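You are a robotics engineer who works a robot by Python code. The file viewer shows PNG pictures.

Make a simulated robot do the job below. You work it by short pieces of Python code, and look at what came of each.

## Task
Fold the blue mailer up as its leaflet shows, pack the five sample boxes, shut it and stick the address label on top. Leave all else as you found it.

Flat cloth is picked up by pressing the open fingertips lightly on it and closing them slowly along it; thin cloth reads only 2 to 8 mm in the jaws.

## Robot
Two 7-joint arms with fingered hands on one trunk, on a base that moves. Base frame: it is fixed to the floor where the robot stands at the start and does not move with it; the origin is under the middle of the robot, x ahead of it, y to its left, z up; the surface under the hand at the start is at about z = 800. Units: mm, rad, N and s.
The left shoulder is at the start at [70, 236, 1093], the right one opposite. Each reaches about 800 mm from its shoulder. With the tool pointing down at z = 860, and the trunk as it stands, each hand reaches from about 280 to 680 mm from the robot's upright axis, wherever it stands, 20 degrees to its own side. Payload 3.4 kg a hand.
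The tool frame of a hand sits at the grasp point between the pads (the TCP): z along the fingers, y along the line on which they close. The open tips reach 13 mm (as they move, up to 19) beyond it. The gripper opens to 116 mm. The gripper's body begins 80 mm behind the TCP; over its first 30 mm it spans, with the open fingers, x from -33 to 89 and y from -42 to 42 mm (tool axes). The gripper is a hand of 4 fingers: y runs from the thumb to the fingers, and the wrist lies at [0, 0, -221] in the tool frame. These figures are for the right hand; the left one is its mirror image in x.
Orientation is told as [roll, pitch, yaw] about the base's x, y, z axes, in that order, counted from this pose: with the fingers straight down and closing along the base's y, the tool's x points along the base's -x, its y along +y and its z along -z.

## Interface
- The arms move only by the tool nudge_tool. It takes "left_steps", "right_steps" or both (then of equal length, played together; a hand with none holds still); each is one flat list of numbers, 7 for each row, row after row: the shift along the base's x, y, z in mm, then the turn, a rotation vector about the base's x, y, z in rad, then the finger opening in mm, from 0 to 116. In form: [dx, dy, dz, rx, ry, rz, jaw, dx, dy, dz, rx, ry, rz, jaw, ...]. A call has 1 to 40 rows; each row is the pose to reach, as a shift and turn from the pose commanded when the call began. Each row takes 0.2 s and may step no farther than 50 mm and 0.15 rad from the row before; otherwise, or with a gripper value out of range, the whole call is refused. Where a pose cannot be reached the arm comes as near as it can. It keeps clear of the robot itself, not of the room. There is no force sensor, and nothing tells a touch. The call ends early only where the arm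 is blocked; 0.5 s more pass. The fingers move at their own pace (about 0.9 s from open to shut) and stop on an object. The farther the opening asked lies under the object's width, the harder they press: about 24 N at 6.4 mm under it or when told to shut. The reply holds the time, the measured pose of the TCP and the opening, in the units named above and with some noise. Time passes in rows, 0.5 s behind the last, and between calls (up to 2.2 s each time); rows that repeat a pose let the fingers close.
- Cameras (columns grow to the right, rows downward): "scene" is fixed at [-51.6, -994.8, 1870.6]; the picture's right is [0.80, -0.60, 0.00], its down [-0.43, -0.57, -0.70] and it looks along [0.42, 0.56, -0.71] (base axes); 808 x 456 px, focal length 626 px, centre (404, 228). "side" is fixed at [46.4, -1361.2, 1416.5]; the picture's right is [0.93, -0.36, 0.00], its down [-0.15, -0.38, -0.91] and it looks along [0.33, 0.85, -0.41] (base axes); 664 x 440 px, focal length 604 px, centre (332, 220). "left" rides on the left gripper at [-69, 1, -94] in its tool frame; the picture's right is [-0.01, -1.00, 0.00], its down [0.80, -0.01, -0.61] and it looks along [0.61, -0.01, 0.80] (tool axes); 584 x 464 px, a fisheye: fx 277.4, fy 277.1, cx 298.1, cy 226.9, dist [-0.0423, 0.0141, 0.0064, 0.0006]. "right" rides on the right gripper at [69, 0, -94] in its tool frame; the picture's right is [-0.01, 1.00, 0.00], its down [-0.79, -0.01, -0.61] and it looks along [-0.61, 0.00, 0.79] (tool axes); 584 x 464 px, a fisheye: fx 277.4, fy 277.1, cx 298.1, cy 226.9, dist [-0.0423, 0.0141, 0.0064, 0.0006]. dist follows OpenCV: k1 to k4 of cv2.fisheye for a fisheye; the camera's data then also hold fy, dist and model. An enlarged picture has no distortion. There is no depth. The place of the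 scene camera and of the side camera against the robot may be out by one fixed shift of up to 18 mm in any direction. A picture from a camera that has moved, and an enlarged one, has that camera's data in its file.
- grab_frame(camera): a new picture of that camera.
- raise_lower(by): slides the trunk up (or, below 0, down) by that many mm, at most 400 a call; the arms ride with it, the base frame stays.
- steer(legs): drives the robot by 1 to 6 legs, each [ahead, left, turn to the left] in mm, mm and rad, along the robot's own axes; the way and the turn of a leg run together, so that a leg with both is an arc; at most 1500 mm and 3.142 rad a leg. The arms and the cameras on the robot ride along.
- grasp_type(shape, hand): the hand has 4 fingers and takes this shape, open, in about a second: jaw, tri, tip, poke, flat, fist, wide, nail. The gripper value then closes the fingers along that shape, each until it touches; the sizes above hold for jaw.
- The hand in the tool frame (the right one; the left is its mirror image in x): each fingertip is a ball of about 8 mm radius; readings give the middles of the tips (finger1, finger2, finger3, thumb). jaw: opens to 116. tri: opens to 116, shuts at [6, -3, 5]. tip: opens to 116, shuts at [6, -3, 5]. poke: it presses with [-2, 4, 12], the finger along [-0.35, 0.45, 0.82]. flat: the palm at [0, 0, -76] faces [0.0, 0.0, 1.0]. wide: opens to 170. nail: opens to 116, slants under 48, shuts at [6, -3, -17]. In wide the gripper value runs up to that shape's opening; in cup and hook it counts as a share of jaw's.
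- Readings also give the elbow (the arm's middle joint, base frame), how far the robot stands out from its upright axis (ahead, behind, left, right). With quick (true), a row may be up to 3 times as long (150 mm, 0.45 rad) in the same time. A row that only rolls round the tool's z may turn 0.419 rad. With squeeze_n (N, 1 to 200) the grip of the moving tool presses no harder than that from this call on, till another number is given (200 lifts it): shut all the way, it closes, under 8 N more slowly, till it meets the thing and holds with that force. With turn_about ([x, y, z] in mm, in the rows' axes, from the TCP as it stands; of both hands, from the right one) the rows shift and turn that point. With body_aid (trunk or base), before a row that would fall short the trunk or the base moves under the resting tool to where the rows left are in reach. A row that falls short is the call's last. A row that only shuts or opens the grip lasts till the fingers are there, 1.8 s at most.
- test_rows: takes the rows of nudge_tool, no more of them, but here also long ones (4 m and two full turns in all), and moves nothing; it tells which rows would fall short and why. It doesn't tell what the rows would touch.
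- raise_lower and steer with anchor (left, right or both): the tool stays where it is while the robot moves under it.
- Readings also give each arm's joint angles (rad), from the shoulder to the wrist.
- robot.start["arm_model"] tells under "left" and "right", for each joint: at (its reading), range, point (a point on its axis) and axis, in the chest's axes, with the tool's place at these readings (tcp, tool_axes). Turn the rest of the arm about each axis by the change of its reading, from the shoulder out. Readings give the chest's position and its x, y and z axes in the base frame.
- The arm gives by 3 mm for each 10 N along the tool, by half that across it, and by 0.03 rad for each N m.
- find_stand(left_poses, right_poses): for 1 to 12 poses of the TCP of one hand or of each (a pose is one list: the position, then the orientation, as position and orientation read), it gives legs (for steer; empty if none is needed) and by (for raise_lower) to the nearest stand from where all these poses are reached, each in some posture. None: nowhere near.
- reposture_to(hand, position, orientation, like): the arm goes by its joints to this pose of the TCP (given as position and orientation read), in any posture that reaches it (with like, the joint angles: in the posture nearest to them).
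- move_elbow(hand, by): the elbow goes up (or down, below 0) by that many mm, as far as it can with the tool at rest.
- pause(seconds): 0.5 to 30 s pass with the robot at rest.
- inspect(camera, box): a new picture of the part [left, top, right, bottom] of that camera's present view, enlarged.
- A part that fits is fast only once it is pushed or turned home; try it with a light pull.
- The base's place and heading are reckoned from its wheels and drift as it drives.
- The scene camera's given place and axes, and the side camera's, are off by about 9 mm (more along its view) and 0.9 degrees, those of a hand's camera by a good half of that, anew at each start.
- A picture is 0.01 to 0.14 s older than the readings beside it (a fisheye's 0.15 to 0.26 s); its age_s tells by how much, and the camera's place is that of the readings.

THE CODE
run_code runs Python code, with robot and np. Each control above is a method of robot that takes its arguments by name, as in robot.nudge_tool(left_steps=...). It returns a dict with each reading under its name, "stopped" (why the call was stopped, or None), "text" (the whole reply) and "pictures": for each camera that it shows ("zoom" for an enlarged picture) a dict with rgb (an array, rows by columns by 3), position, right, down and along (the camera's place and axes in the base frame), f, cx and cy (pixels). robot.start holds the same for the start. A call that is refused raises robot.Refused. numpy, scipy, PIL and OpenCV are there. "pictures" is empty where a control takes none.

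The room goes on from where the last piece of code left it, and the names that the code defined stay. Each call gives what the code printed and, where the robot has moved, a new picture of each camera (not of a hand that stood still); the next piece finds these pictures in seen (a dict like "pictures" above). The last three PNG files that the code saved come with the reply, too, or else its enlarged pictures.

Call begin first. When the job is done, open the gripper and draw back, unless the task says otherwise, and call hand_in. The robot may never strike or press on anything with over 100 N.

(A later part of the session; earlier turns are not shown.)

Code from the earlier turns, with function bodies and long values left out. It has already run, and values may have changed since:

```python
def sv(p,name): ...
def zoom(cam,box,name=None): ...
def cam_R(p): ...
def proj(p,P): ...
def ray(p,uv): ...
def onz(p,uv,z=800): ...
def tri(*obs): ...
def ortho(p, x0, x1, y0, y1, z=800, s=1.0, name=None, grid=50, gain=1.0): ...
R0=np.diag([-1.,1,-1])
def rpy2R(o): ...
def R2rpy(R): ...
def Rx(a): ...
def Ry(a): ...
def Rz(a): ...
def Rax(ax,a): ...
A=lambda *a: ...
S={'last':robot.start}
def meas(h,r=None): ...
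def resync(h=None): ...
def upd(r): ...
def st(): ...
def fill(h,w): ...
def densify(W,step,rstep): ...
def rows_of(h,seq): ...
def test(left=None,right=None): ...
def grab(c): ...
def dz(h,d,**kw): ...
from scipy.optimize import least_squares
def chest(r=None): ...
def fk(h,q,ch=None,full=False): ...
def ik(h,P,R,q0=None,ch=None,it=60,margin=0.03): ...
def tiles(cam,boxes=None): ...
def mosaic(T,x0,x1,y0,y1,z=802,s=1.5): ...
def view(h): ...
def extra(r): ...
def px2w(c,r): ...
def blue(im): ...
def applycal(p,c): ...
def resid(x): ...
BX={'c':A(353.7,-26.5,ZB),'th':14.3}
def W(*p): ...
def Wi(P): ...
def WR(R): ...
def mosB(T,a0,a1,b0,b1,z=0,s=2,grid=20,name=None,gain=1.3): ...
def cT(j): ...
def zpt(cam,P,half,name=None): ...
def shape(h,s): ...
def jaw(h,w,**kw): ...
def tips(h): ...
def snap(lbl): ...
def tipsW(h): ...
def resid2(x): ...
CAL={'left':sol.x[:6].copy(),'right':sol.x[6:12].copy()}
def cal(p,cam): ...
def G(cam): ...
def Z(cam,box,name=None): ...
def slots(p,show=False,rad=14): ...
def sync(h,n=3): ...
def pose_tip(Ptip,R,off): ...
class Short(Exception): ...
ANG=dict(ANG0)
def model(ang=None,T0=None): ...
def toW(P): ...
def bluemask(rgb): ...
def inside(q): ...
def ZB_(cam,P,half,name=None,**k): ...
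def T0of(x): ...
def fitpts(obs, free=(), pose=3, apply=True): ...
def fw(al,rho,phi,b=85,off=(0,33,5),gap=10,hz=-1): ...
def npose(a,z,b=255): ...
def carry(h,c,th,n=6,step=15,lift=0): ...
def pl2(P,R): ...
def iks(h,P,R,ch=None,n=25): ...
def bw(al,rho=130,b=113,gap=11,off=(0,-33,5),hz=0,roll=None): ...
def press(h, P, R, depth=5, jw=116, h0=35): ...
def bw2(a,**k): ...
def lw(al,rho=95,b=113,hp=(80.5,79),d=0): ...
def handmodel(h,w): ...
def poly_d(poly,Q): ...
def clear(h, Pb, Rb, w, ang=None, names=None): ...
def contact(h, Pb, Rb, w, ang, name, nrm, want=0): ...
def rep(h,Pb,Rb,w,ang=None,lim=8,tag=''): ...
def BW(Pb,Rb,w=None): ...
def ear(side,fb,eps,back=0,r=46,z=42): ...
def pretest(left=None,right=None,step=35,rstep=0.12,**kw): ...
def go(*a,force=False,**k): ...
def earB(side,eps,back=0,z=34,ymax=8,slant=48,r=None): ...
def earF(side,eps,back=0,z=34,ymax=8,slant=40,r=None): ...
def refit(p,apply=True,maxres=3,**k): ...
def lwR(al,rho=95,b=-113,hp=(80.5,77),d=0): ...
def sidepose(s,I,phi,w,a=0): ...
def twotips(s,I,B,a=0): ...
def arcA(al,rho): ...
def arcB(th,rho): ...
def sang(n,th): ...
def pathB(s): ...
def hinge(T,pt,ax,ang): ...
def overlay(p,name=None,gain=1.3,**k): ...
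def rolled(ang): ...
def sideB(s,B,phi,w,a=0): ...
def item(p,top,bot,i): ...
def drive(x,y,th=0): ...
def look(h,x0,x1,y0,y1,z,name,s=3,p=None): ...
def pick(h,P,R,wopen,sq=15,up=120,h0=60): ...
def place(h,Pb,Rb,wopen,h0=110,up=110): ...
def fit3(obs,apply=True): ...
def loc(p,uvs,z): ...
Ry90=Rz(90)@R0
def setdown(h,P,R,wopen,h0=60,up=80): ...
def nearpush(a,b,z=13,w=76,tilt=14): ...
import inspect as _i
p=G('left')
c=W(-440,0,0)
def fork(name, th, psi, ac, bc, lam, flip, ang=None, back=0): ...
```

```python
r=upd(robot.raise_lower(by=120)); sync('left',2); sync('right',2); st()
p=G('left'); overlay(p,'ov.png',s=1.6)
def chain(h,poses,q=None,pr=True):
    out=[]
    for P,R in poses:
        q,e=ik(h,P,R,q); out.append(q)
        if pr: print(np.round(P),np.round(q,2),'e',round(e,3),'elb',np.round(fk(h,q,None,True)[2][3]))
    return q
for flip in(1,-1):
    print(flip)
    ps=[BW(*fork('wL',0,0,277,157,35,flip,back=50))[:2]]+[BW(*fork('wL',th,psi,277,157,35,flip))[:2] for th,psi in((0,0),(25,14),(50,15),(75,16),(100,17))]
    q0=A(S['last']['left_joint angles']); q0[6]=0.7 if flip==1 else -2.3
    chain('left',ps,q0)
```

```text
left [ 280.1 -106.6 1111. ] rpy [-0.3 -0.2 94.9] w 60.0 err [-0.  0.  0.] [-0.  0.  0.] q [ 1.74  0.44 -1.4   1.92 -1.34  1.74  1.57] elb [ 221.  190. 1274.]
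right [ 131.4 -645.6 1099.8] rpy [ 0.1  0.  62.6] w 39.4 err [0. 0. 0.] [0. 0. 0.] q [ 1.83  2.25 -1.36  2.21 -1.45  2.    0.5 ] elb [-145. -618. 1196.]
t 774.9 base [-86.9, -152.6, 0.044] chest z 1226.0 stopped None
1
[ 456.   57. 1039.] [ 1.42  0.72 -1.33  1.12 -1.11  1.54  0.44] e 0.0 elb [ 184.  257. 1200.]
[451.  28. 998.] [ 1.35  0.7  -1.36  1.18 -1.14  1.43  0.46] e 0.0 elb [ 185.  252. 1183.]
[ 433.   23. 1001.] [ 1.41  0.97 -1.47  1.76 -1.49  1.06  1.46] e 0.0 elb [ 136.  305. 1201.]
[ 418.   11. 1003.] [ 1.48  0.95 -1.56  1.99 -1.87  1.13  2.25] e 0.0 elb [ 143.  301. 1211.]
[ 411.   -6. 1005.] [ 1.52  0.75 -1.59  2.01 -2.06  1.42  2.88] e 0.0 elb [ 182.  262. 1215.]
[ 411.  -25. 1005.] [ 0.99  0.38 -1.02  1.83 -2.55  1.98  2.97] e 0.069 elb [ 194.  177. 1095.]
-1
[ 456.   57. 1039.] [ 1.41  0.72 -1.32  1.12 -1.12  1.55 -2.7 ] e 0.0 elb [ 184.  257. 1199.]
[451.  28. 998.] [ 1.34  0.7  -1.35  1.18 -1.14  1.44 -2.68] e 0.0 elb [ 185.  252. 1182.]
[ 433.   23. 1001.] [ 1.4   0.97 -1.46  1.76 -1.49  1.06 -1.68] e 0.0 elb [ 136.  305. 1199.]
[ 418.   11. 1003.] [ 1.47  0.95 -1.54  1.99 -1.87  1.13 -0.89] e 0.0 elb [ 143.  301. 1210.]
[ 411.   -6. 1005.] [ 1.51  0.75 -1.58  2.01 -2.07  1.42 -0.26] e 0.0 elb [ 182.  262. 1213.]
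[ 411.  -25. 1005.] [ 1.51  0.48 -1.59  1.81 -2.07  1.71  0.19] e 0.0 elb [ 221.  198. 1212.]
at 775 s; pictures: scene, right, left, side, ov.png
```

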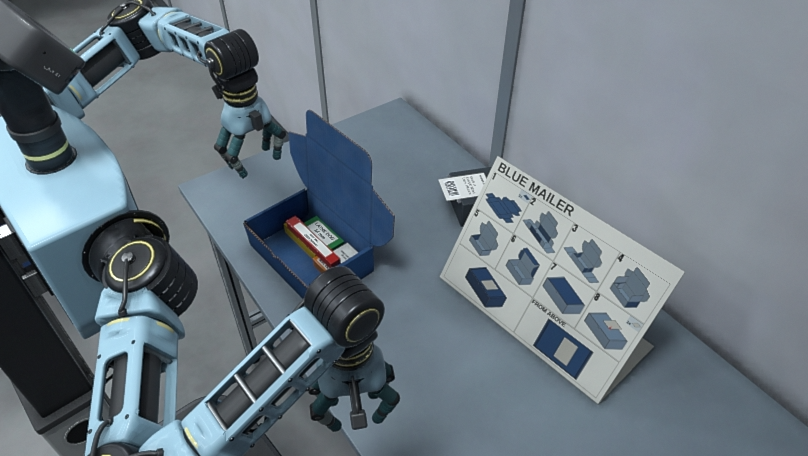

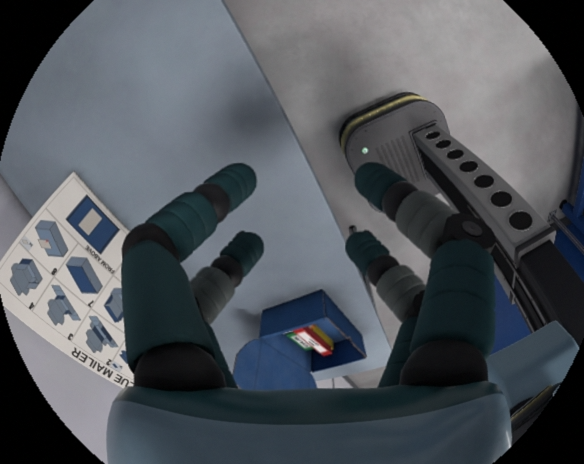

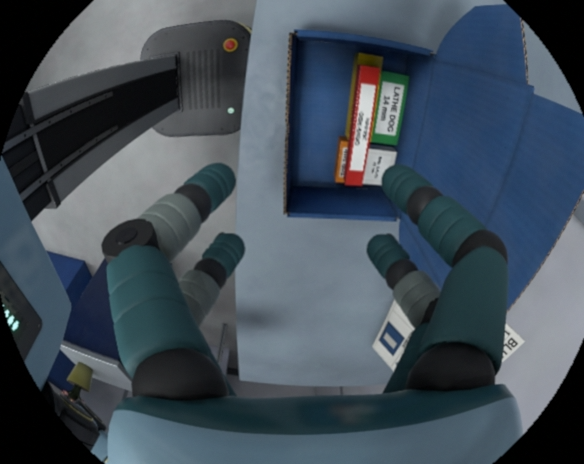

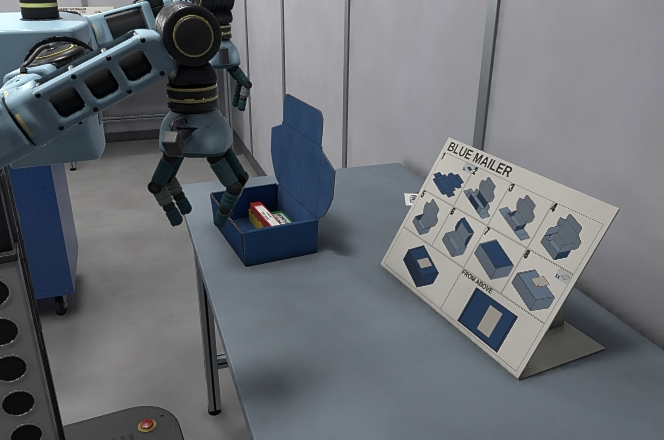

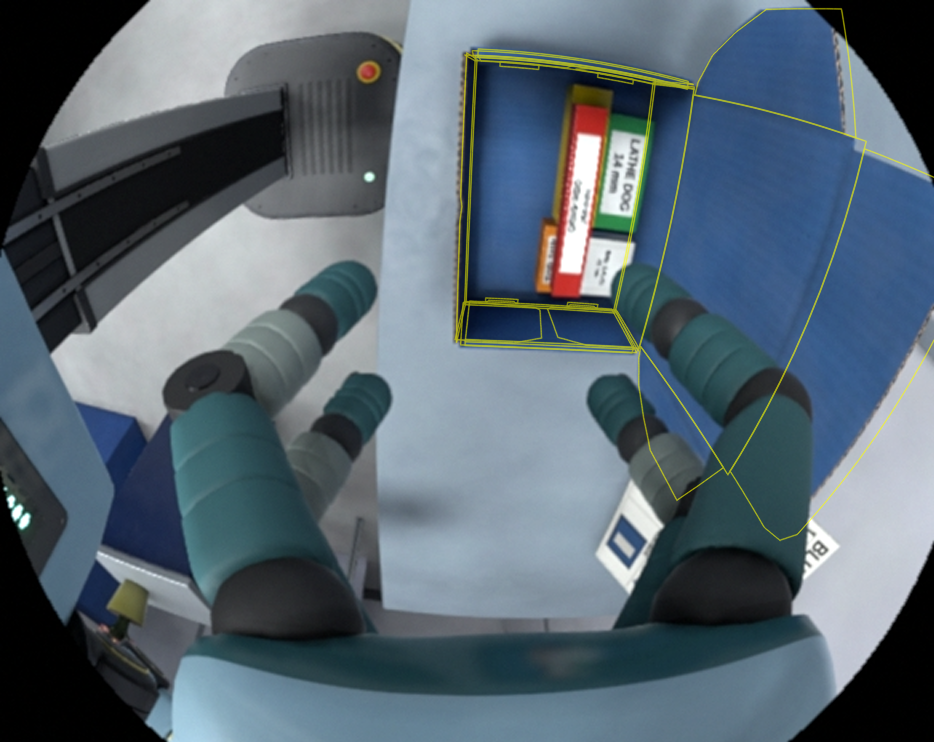

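```python
jaw('left',10)
go(left=[(A(300,90,1130),Rz(90)@R0),(A(330,130,1130),Rz(0)@R0),(A(350,150,1130),Rz(-70)@R0)],rstep=0.14)
go(left=[BW(*fork('wL',0,0,277,157,35,-1,back=150))],step=30)
go(left=[BW(*fork('wL',0,0,277,157,35,-1,back=70))],step=25); st()
p=G('left'); overlay(p,'ov.png',s=2)
ZB_('side',W(100,0,180),210,'s.png')
```

```text
left [ 457.8   69.3 1056.2] rpy [-11.2 -34.3 -81.4] w 9.4 err [-0.7  0.6  1.4] [ 0.2  0.3 -0.1] q [ 1.39  0.73 -1.21  1.11 -1.18  1.63 -2.69] elb [ 182.  259. 1196.]
right [ 131.  -646.2 1101.6] rpy [ 0.1  0.1 62.6] w 39.4 err [-0.4 -0.6  1.8] [-0.1  0.   0. ] q [ 1.8   2.25 -1.34  2.21 -1.44  1.98  0.49] elb [-147. -620. 1201.]
t 785.6 base [-86.9, -152.6, 0.044] chest z 1225.3 stopped None
at 786 s; pictures: scene, left, side, ov.png, s.png
```

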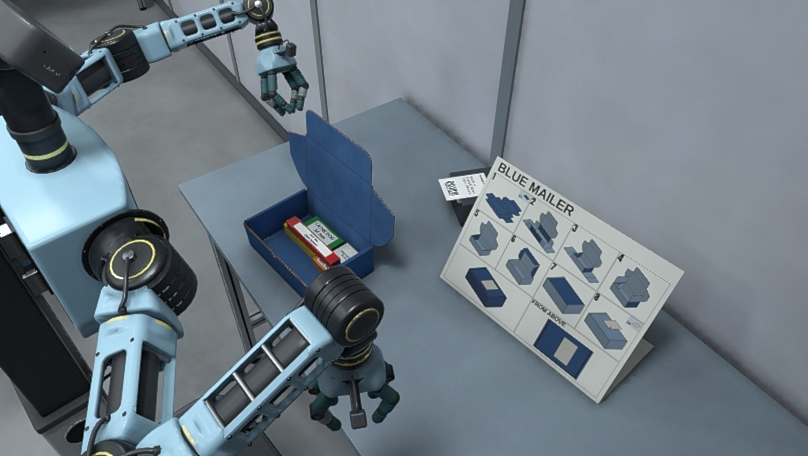

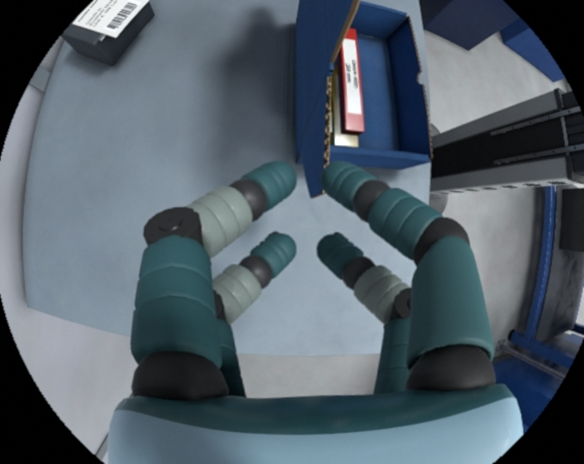

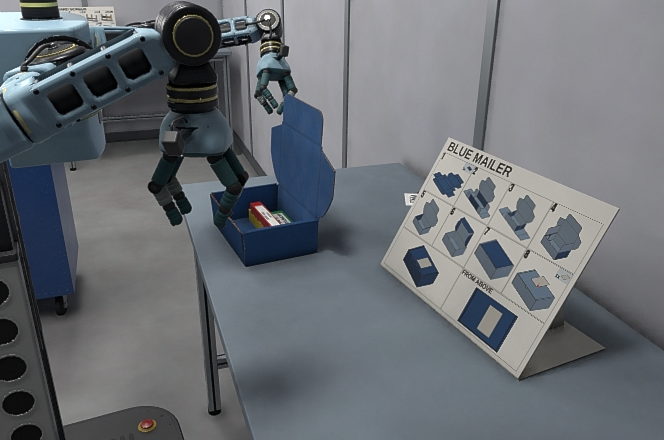

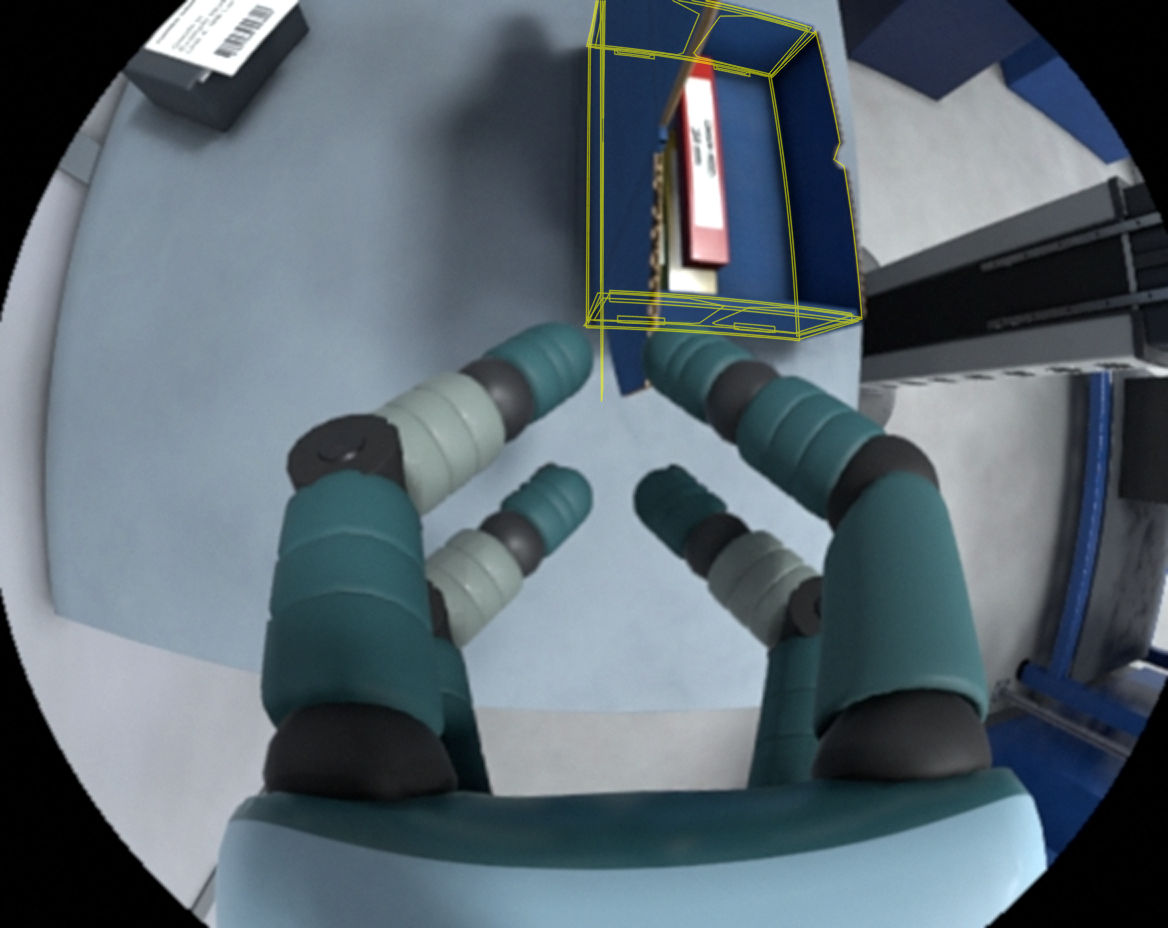

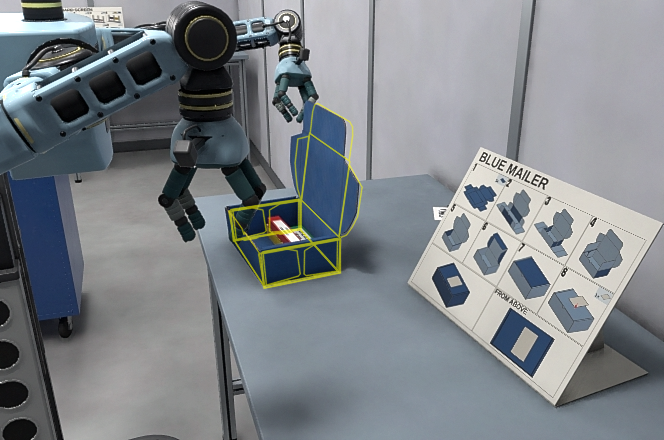

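```python
print(tips('left')); print([np.round(2*A(proj(p,t))) for t in tipsW('left')])
for l in(-2,-1,0,1):
    model({'lid':l}); T=model.Ts['wL']
    print(l,[np.round(2*A(proj(p,W(*(T@A(a,b,-1.5,1))[:3])))).tolist() for a,b in((314,116),(290,185.5),(230,185.5),(321,112),(345,112))])
Z('left',[260,20,380,220],'z.png')
```

```text
[[-19.1  13.2   4.7]
 [ 18.8  13.1   4.9]
 [ 19.1 -12.7   4.4]
 [-18.7 -13.    5.3]]
[array([534., 346.]), array([545., 492.]), array([654., 495.]), array([666., 347.])]
-2 [[635.0, 142.0], [627.0, 388.0], [609.0, 400.0], [638.0, 119.0], [651.0, 70.0]]
-1 [[644.0, 143.0], [635.0, 388.0], [612.0, 400.0], [648.0, 120.0], [664.0, 71.0]]
0 [[653.0, 144.0], [642.0, 388.0], [615.0, 400.0], [658.0, 121.0], [678.0, 72.0]]
1 [[663.0, 145.0], [650.0, 388.0], [618.0, 400.0], [668.0, 122.0], [691.0, 74.0]]
at 786 s; pictures: z.png
```

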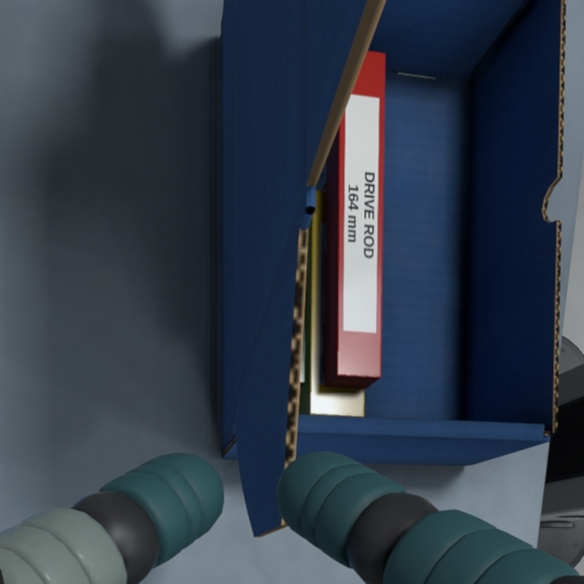

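```python
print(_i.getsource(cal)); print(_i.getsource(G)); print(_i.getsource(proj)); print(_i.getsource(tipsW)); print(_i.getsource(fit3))
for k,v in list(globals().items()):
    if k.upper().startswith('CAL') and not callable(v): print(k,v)
raw=robot.grab_frame(camera='left')['pictures']['left']; print([np.round(2*A(proj(raw,t))) for t in tipsW('left')])
pr=G('right'); print([np.round(2*A(proj(pr,t))) for t in tipsW('right')]); overlay(pr,'r.png',s=2)
```

```text
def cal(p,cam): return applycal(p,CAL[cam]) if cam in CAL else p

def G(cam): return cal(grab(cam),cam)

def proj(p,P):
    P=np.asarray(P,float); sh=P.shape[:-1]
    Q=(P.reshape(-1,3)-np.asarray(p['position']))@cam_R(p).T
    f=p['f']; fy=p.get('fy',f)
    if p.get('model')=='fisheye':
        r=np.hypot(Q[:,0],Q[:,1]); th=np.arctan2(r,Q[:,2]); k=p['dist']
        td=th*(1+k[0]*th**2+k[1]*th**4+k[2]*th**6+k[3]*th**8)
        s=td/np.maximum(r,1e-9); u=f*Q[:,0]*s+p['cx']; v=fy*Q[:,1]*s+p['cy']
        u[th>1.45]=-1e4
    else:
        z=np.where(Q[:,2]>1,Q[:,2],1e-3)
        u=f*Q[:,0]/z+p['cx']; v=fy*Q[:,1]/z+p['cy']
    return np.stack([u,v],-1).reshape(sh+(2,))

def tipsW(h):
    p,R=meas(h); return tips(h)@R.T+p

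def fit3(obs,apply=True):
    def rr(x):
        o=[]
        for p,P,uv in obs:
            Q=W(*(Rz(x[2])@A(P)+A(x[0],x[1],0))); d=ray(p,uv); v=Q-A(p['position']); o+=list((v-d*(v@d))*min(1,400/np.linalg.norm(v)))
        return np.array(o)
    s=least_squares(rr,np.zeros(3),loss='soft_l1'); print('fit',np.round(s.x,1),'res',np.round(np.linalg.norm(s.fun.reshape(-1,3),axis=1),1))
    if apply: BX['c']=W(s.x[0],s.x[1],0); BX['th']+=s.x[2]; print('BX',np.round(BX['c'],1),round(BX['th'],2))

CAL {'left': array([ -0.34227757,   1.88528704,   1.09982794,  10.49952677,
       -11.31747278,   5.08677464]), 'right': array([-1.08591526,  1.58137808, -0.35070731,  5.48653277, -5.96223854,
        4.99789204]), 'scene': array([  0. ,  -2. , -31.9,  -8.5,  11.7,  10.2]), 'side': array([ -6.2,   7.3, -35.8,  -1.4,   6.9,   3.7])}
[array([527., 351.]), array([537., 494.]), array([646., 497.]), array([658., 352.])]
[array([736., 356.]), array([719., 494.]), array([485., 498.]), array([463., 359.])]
at 786 s; pictures: r.png
```

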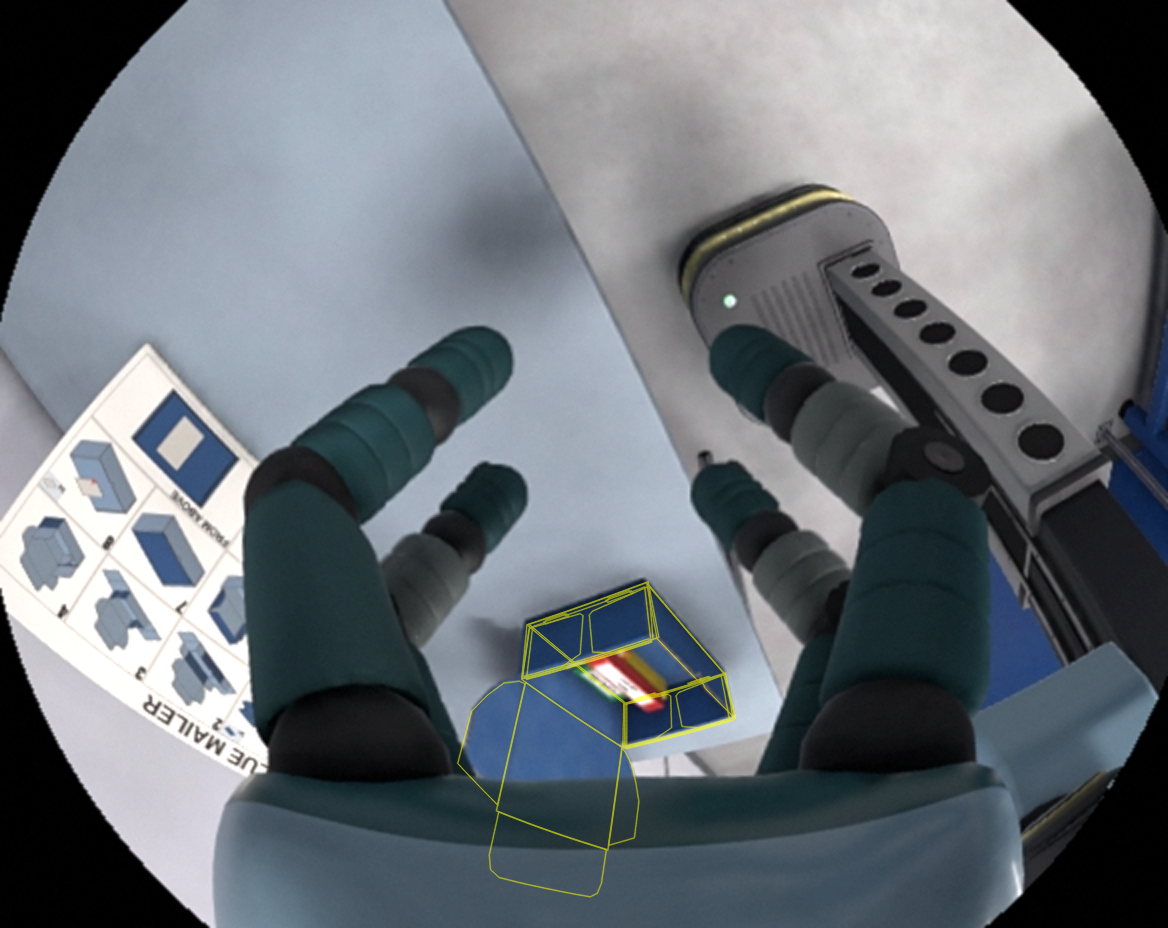

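```python
CAL0={k:v.copy() for k,v in CAL.items()}
def fixlat(cam,dnear):
    raw=robot.grab_frame(camera=cam)['pictures'][cam]; p0=applycal(raw,CAL0[cam]); T=tipsW(cam)
    dn=np.linalg.norm(T-A(p0['position']),axis=1)
    far=np.array([A(p0['position'])+300*ray(p0,uv) for uv in((200,120),(400,120),(300,230),(200,330),(400,330))])
    want=np.vstack([proj(p0,T)+np.c_[dnear*277/dn,0*dn],proj(p0,far)])
    s=least_squares(lambda x:np.r_[(proj(applycal(raw,x),np.vstack([T,far]))-want).ravel(),0.05*(x-CAL0[cam])],CAL0[cam]); print(cam,np.round(s.x,1),np.abs(s.fun[:18]).max()); CAL[cam]=s.x
fixlat('left',3.4); fixlat('right',2.1)
p=G('left'); print([np.round(2*A(proj(p,t))) for t in tipsW('left')])
for l in(-2,-1,0,1):
    model({'lid':l}); T=model.Ts['wL']
    print(l,[np.round(2*A(proj(p,W(*(T@A(a,b,-1.5,1))[:3])))).tolist() for a,b in((314,116),(290,185.5),(230,185.5),(321,112),(345,112))])
ANG['lid']=-1
overlay(p,'ov.png',s=2)
```

```text
left [-5.8  1.8  1.2 10.4  6.3  6. ] 0.7800275479518177
right [-4.7  1.6 -0.3  5.5  5.6  5.6] 0.5176960343065389
[array([551., 346.]), array([558., 492.]), array([667., 495.]), array([683., 348.])]
-2 [[645.0, 143.0], [636.0, 388.0], [613.0, 400.0], [649.0, 120.0], [666.0, 71.0]]
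-1 [[654.0, 144.0], [643.0, 388.0], [616.0, 400.0], [659.0, 120.0], [679.0, 72.0]]
0 [[664.0, 144.0], [650.0, 388.0], [619.0, 400.0], [669.0, 122.0], [692.0, 74.0]]
1 [[673.0, 145.0], [658.0, 388.0], [622.0, 400.0], [678.0, 123.0], [705.0, 76.0]]
at 786 s; pictures: ov.png
```

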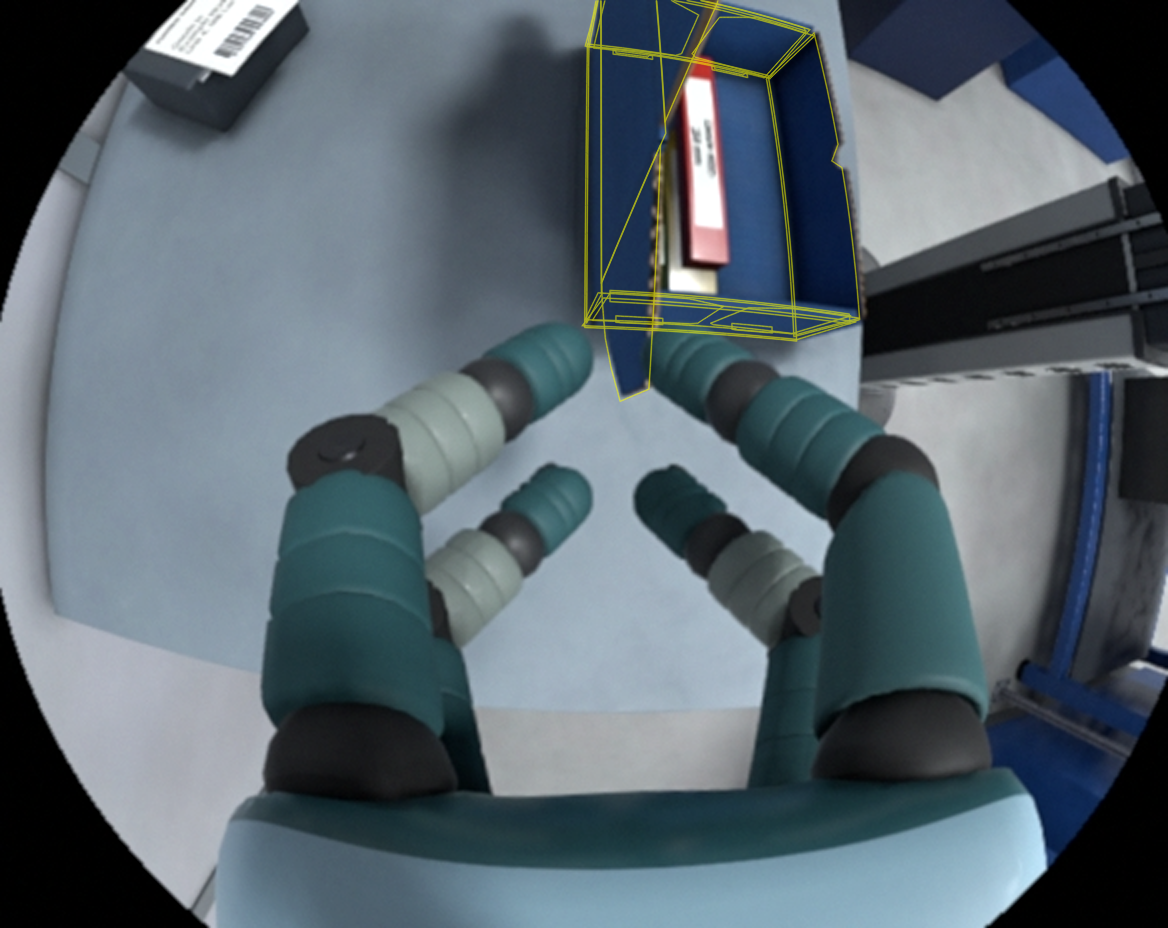

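```python
BX['c']=W(-2,0,0); ANG['lid']=-1.7
go(left=[BW(*fork('wL',0,0,277,157,35,-1,back=70))],step=15)
go(left=[BW(*fork('wL',0,0,277,157,35,-1,back=36))],step=12); st()
p=G('left'); overlay(p,'ov.png',s=2)
```

```text
left [ 440.4   49.2 1028. ] rpy [ -6.1 -34.7 -84.3] w 9.4 err [-1.3  0.7 -0.6] [ 0.1  0.3 -0.1] q [ 1.3   0.83 -1.22  1.35 -1.21  1.46 -2.64] elb [ 162.  281. 1183.]
right [ 131.  -646.2 1101.6] rpy [ 0.1  0.  62.6] w 39.4 err [-0.4 -0.6  1.8] [0. 0. 0.] q [ 1.83  2.25 -1.37  2.22 -1.46  1.99  0.49] elb [-146. -621. 1196.]
t 787.8 base [-86.9, -152.6, 0.044] chest z 1229.1 stopped None
at 788 s; pictures: scene, left, side, ov.png
```

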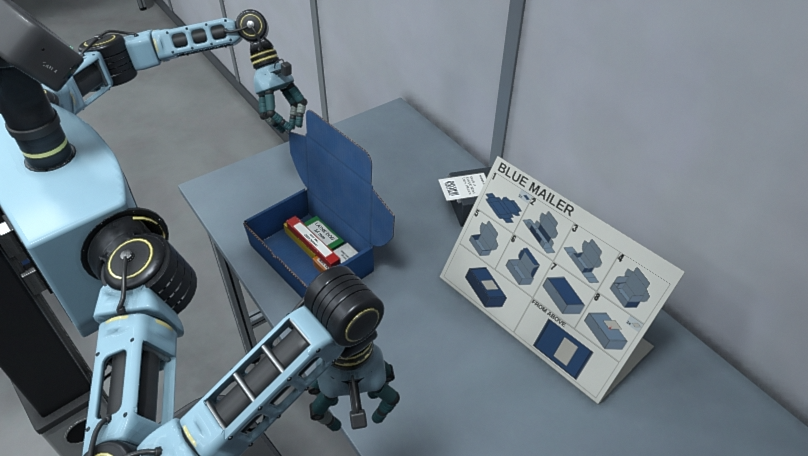

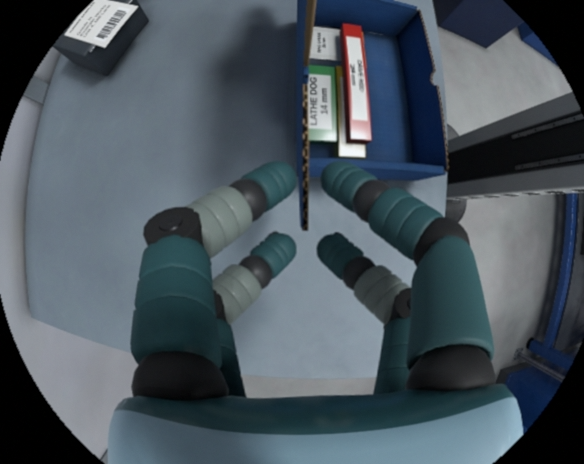

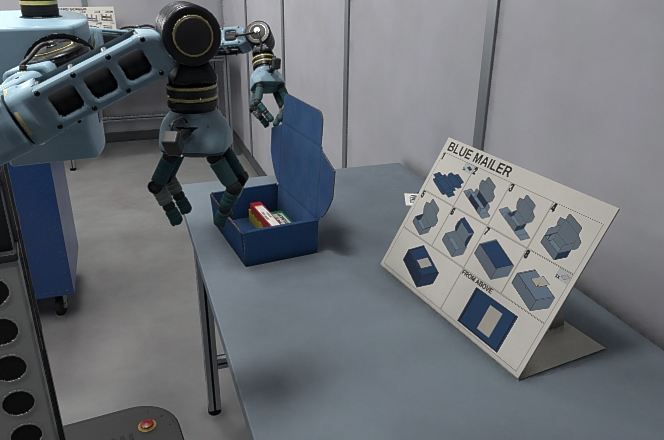

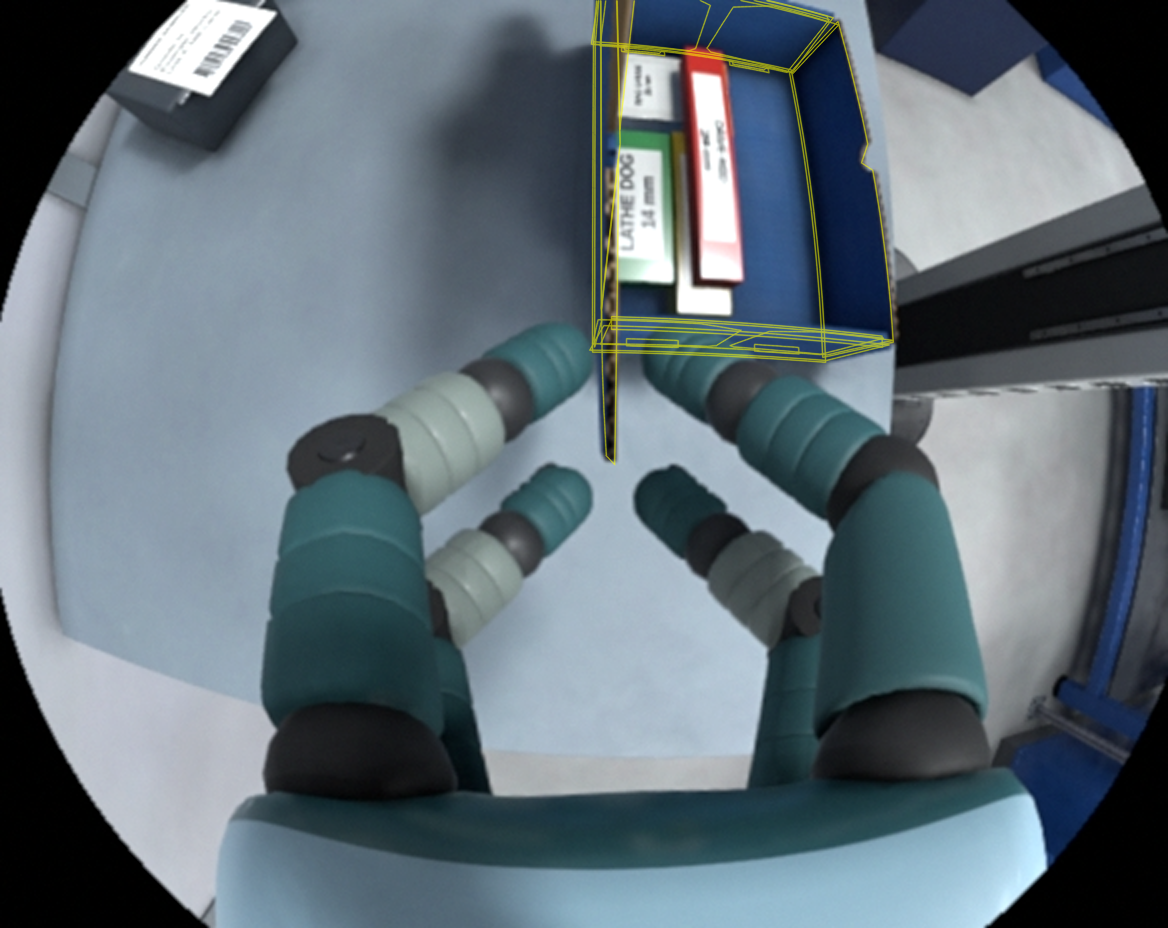

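```python
FK=lambda n,th,psi,back=0: BW(*fork(n,th,psi,277,157,35,-1,back=back))
go(left=[FK('wL',0,0)],step=8)
go(left=[FK('wL',0,11)]+[FK('wL',t,12+min(t,30)/10) for t in range(5,51,5)],step=10,rstep=0.09); st(); print(tips('left'))
p=G('left'); overlay(p,'ov.png',s=2,ang={'wL':50})
```

```text
left [ 406.6   11.4 1000.4] rpy [ -2.5 -30.7 -21.4] w 10.0 err [-0.5  1.1 -1.6] [-0.1  0.1 -0. ] q [ 1.29  1.   -1.38  2.11 -2.04  1.17 -0.85] elb [ 127.  310. 1184.]
right [ 131.2 -646.1 1101.6] rpy [ 0.1  0.1 62.6] w 39.4 err [-0.2 -0.5  1.8] [-0.1  0.   0. ] q [ 1.83  2.25 -1.36  2.21 -1.45  2.    0.5 ] elb [-145. -620. 1192.]
t 793.5 base [-86.9, -152.6, 0.044] chest z 1226.4 stopped None
[[-19.1  13.2   4.7]
 [ 18.8  13.1   4.9]
 [ 19.1 -12.7   4.4]
 [-18.7 -13.    5.3]]
at 794 s; pictures: scene, left, side, ov.png
```

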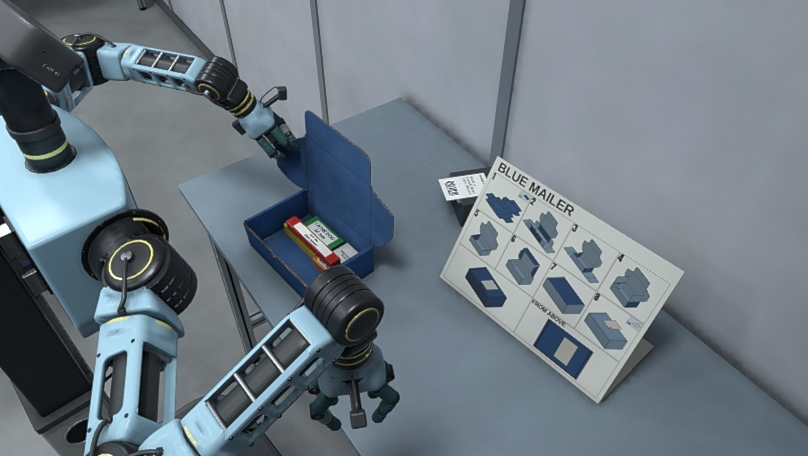

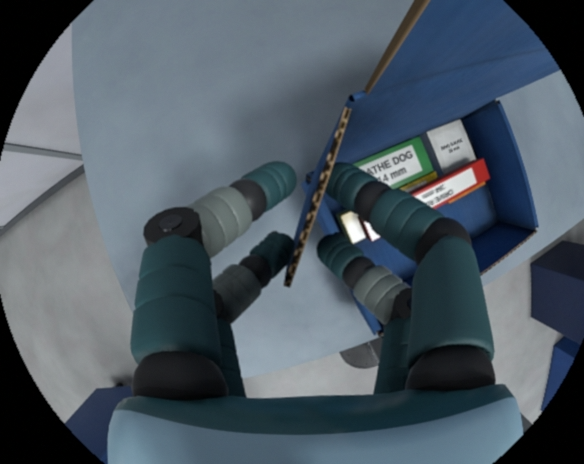

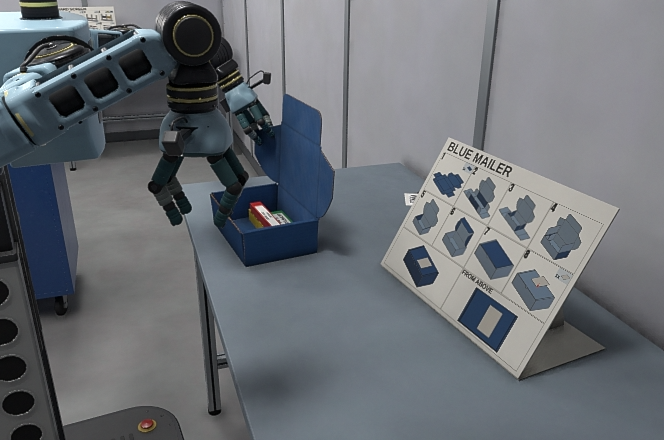

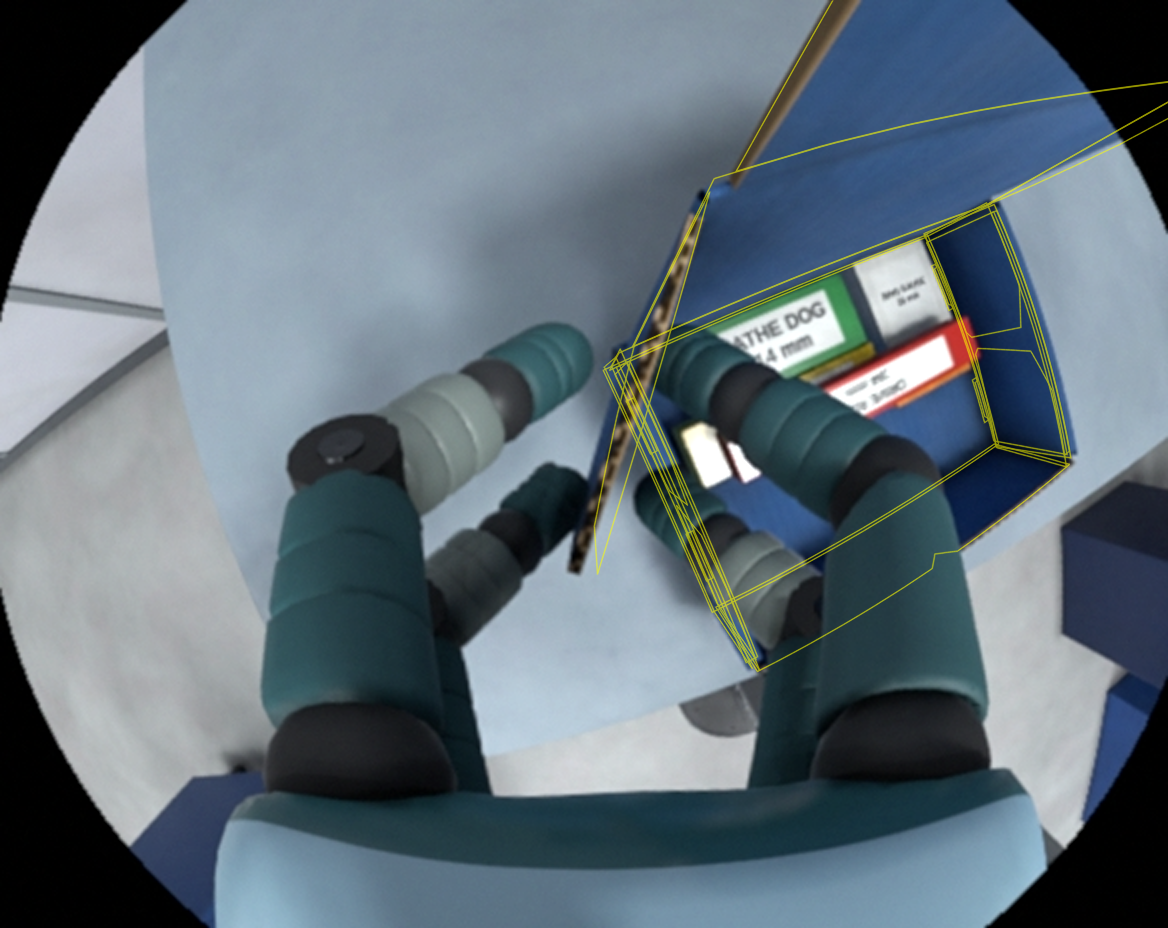

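```python
go(left=[FK('wL',t,15.5) for t in range(55,101,5)],step=10,rstep=0.09); st()
p=G('left'); overlay(p,'ov.png',s=2,ang={'wL':100})
```

```text
left [ 399.4  -25.2 1001.6] rpy [  2.2 -30.4  26.4] w 9.8 err [-0.2  0.5 -1.2] [-0.2  0.2 -0.2] q [ 1.35  0.52 -1.46  1.95 -2.26  1.8   0.19] elb [ 208.  209. 1174.]
right [ 131.1 -646.5 1101.6] rpy [ 0.1  0.1 62.6] w 39.4 err [-0.3 -0.9  1.8] [-0.1  0.   0. ] q [ 1.83  2.25 -1.36  2.22 -1.45  2.    0.5 ] elb [-145. -618. 1192.]
t 796.4 base [-86.9, -152.6, 0.044] chest z 1227.6 stopped None
at 796 s; pictures: scene, left, side, ov.png
```

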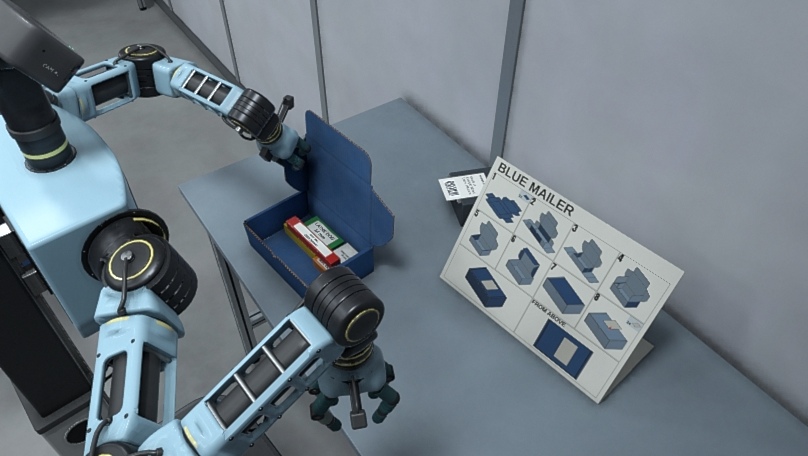

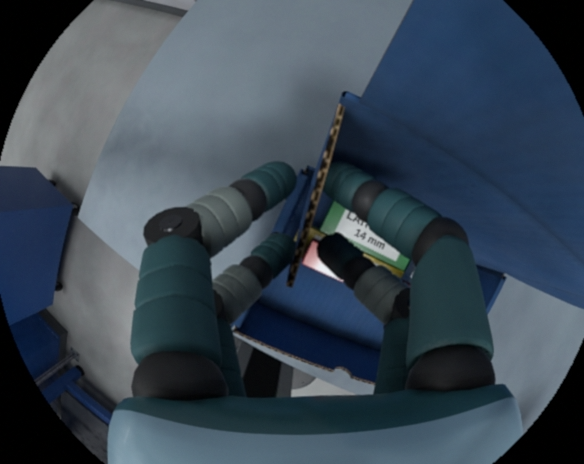

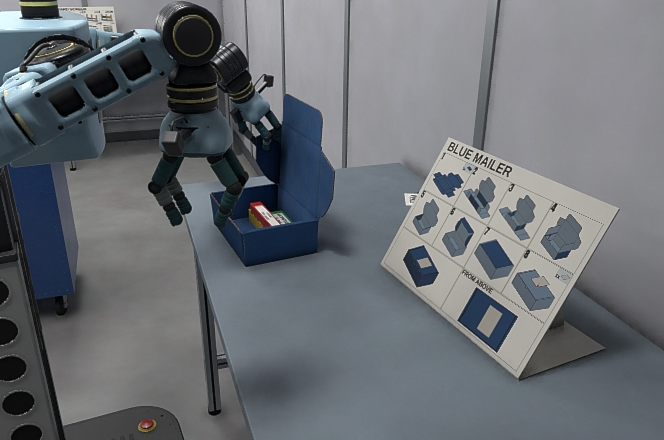

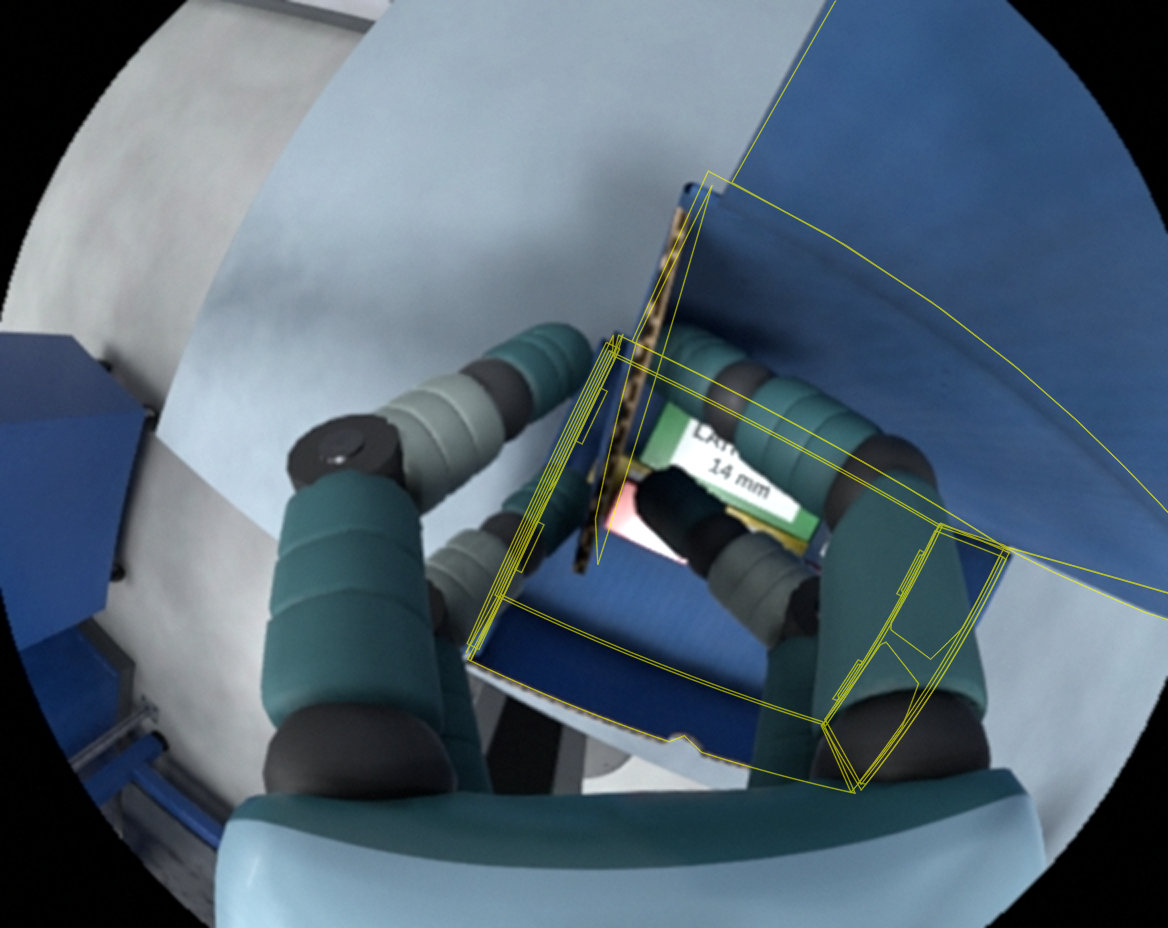

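```python
ZB_('left',W(40,116,120),45,'z1.png',ang={'wL':100})
go(left=[FK('wL',t,ps) for t,ps in((95,15),(88,14.5),(80,14),(72,13),(66,12),(65,6),(65,0))],step=10,rstep=0.09)
p=G('left'); overlay(p,'ov0.png',s=1.5,ang={'wL':65})
go(left=[FK('wL',65,0,40),FK('wL',65,0,70)],step=12)
p=G('left'); overlay(p,'ov.png',s=2,ang={'wL':65})
```

```text
at 802 s; pictures: scene, left, side, z1.png, ov0.png, ov.png
```

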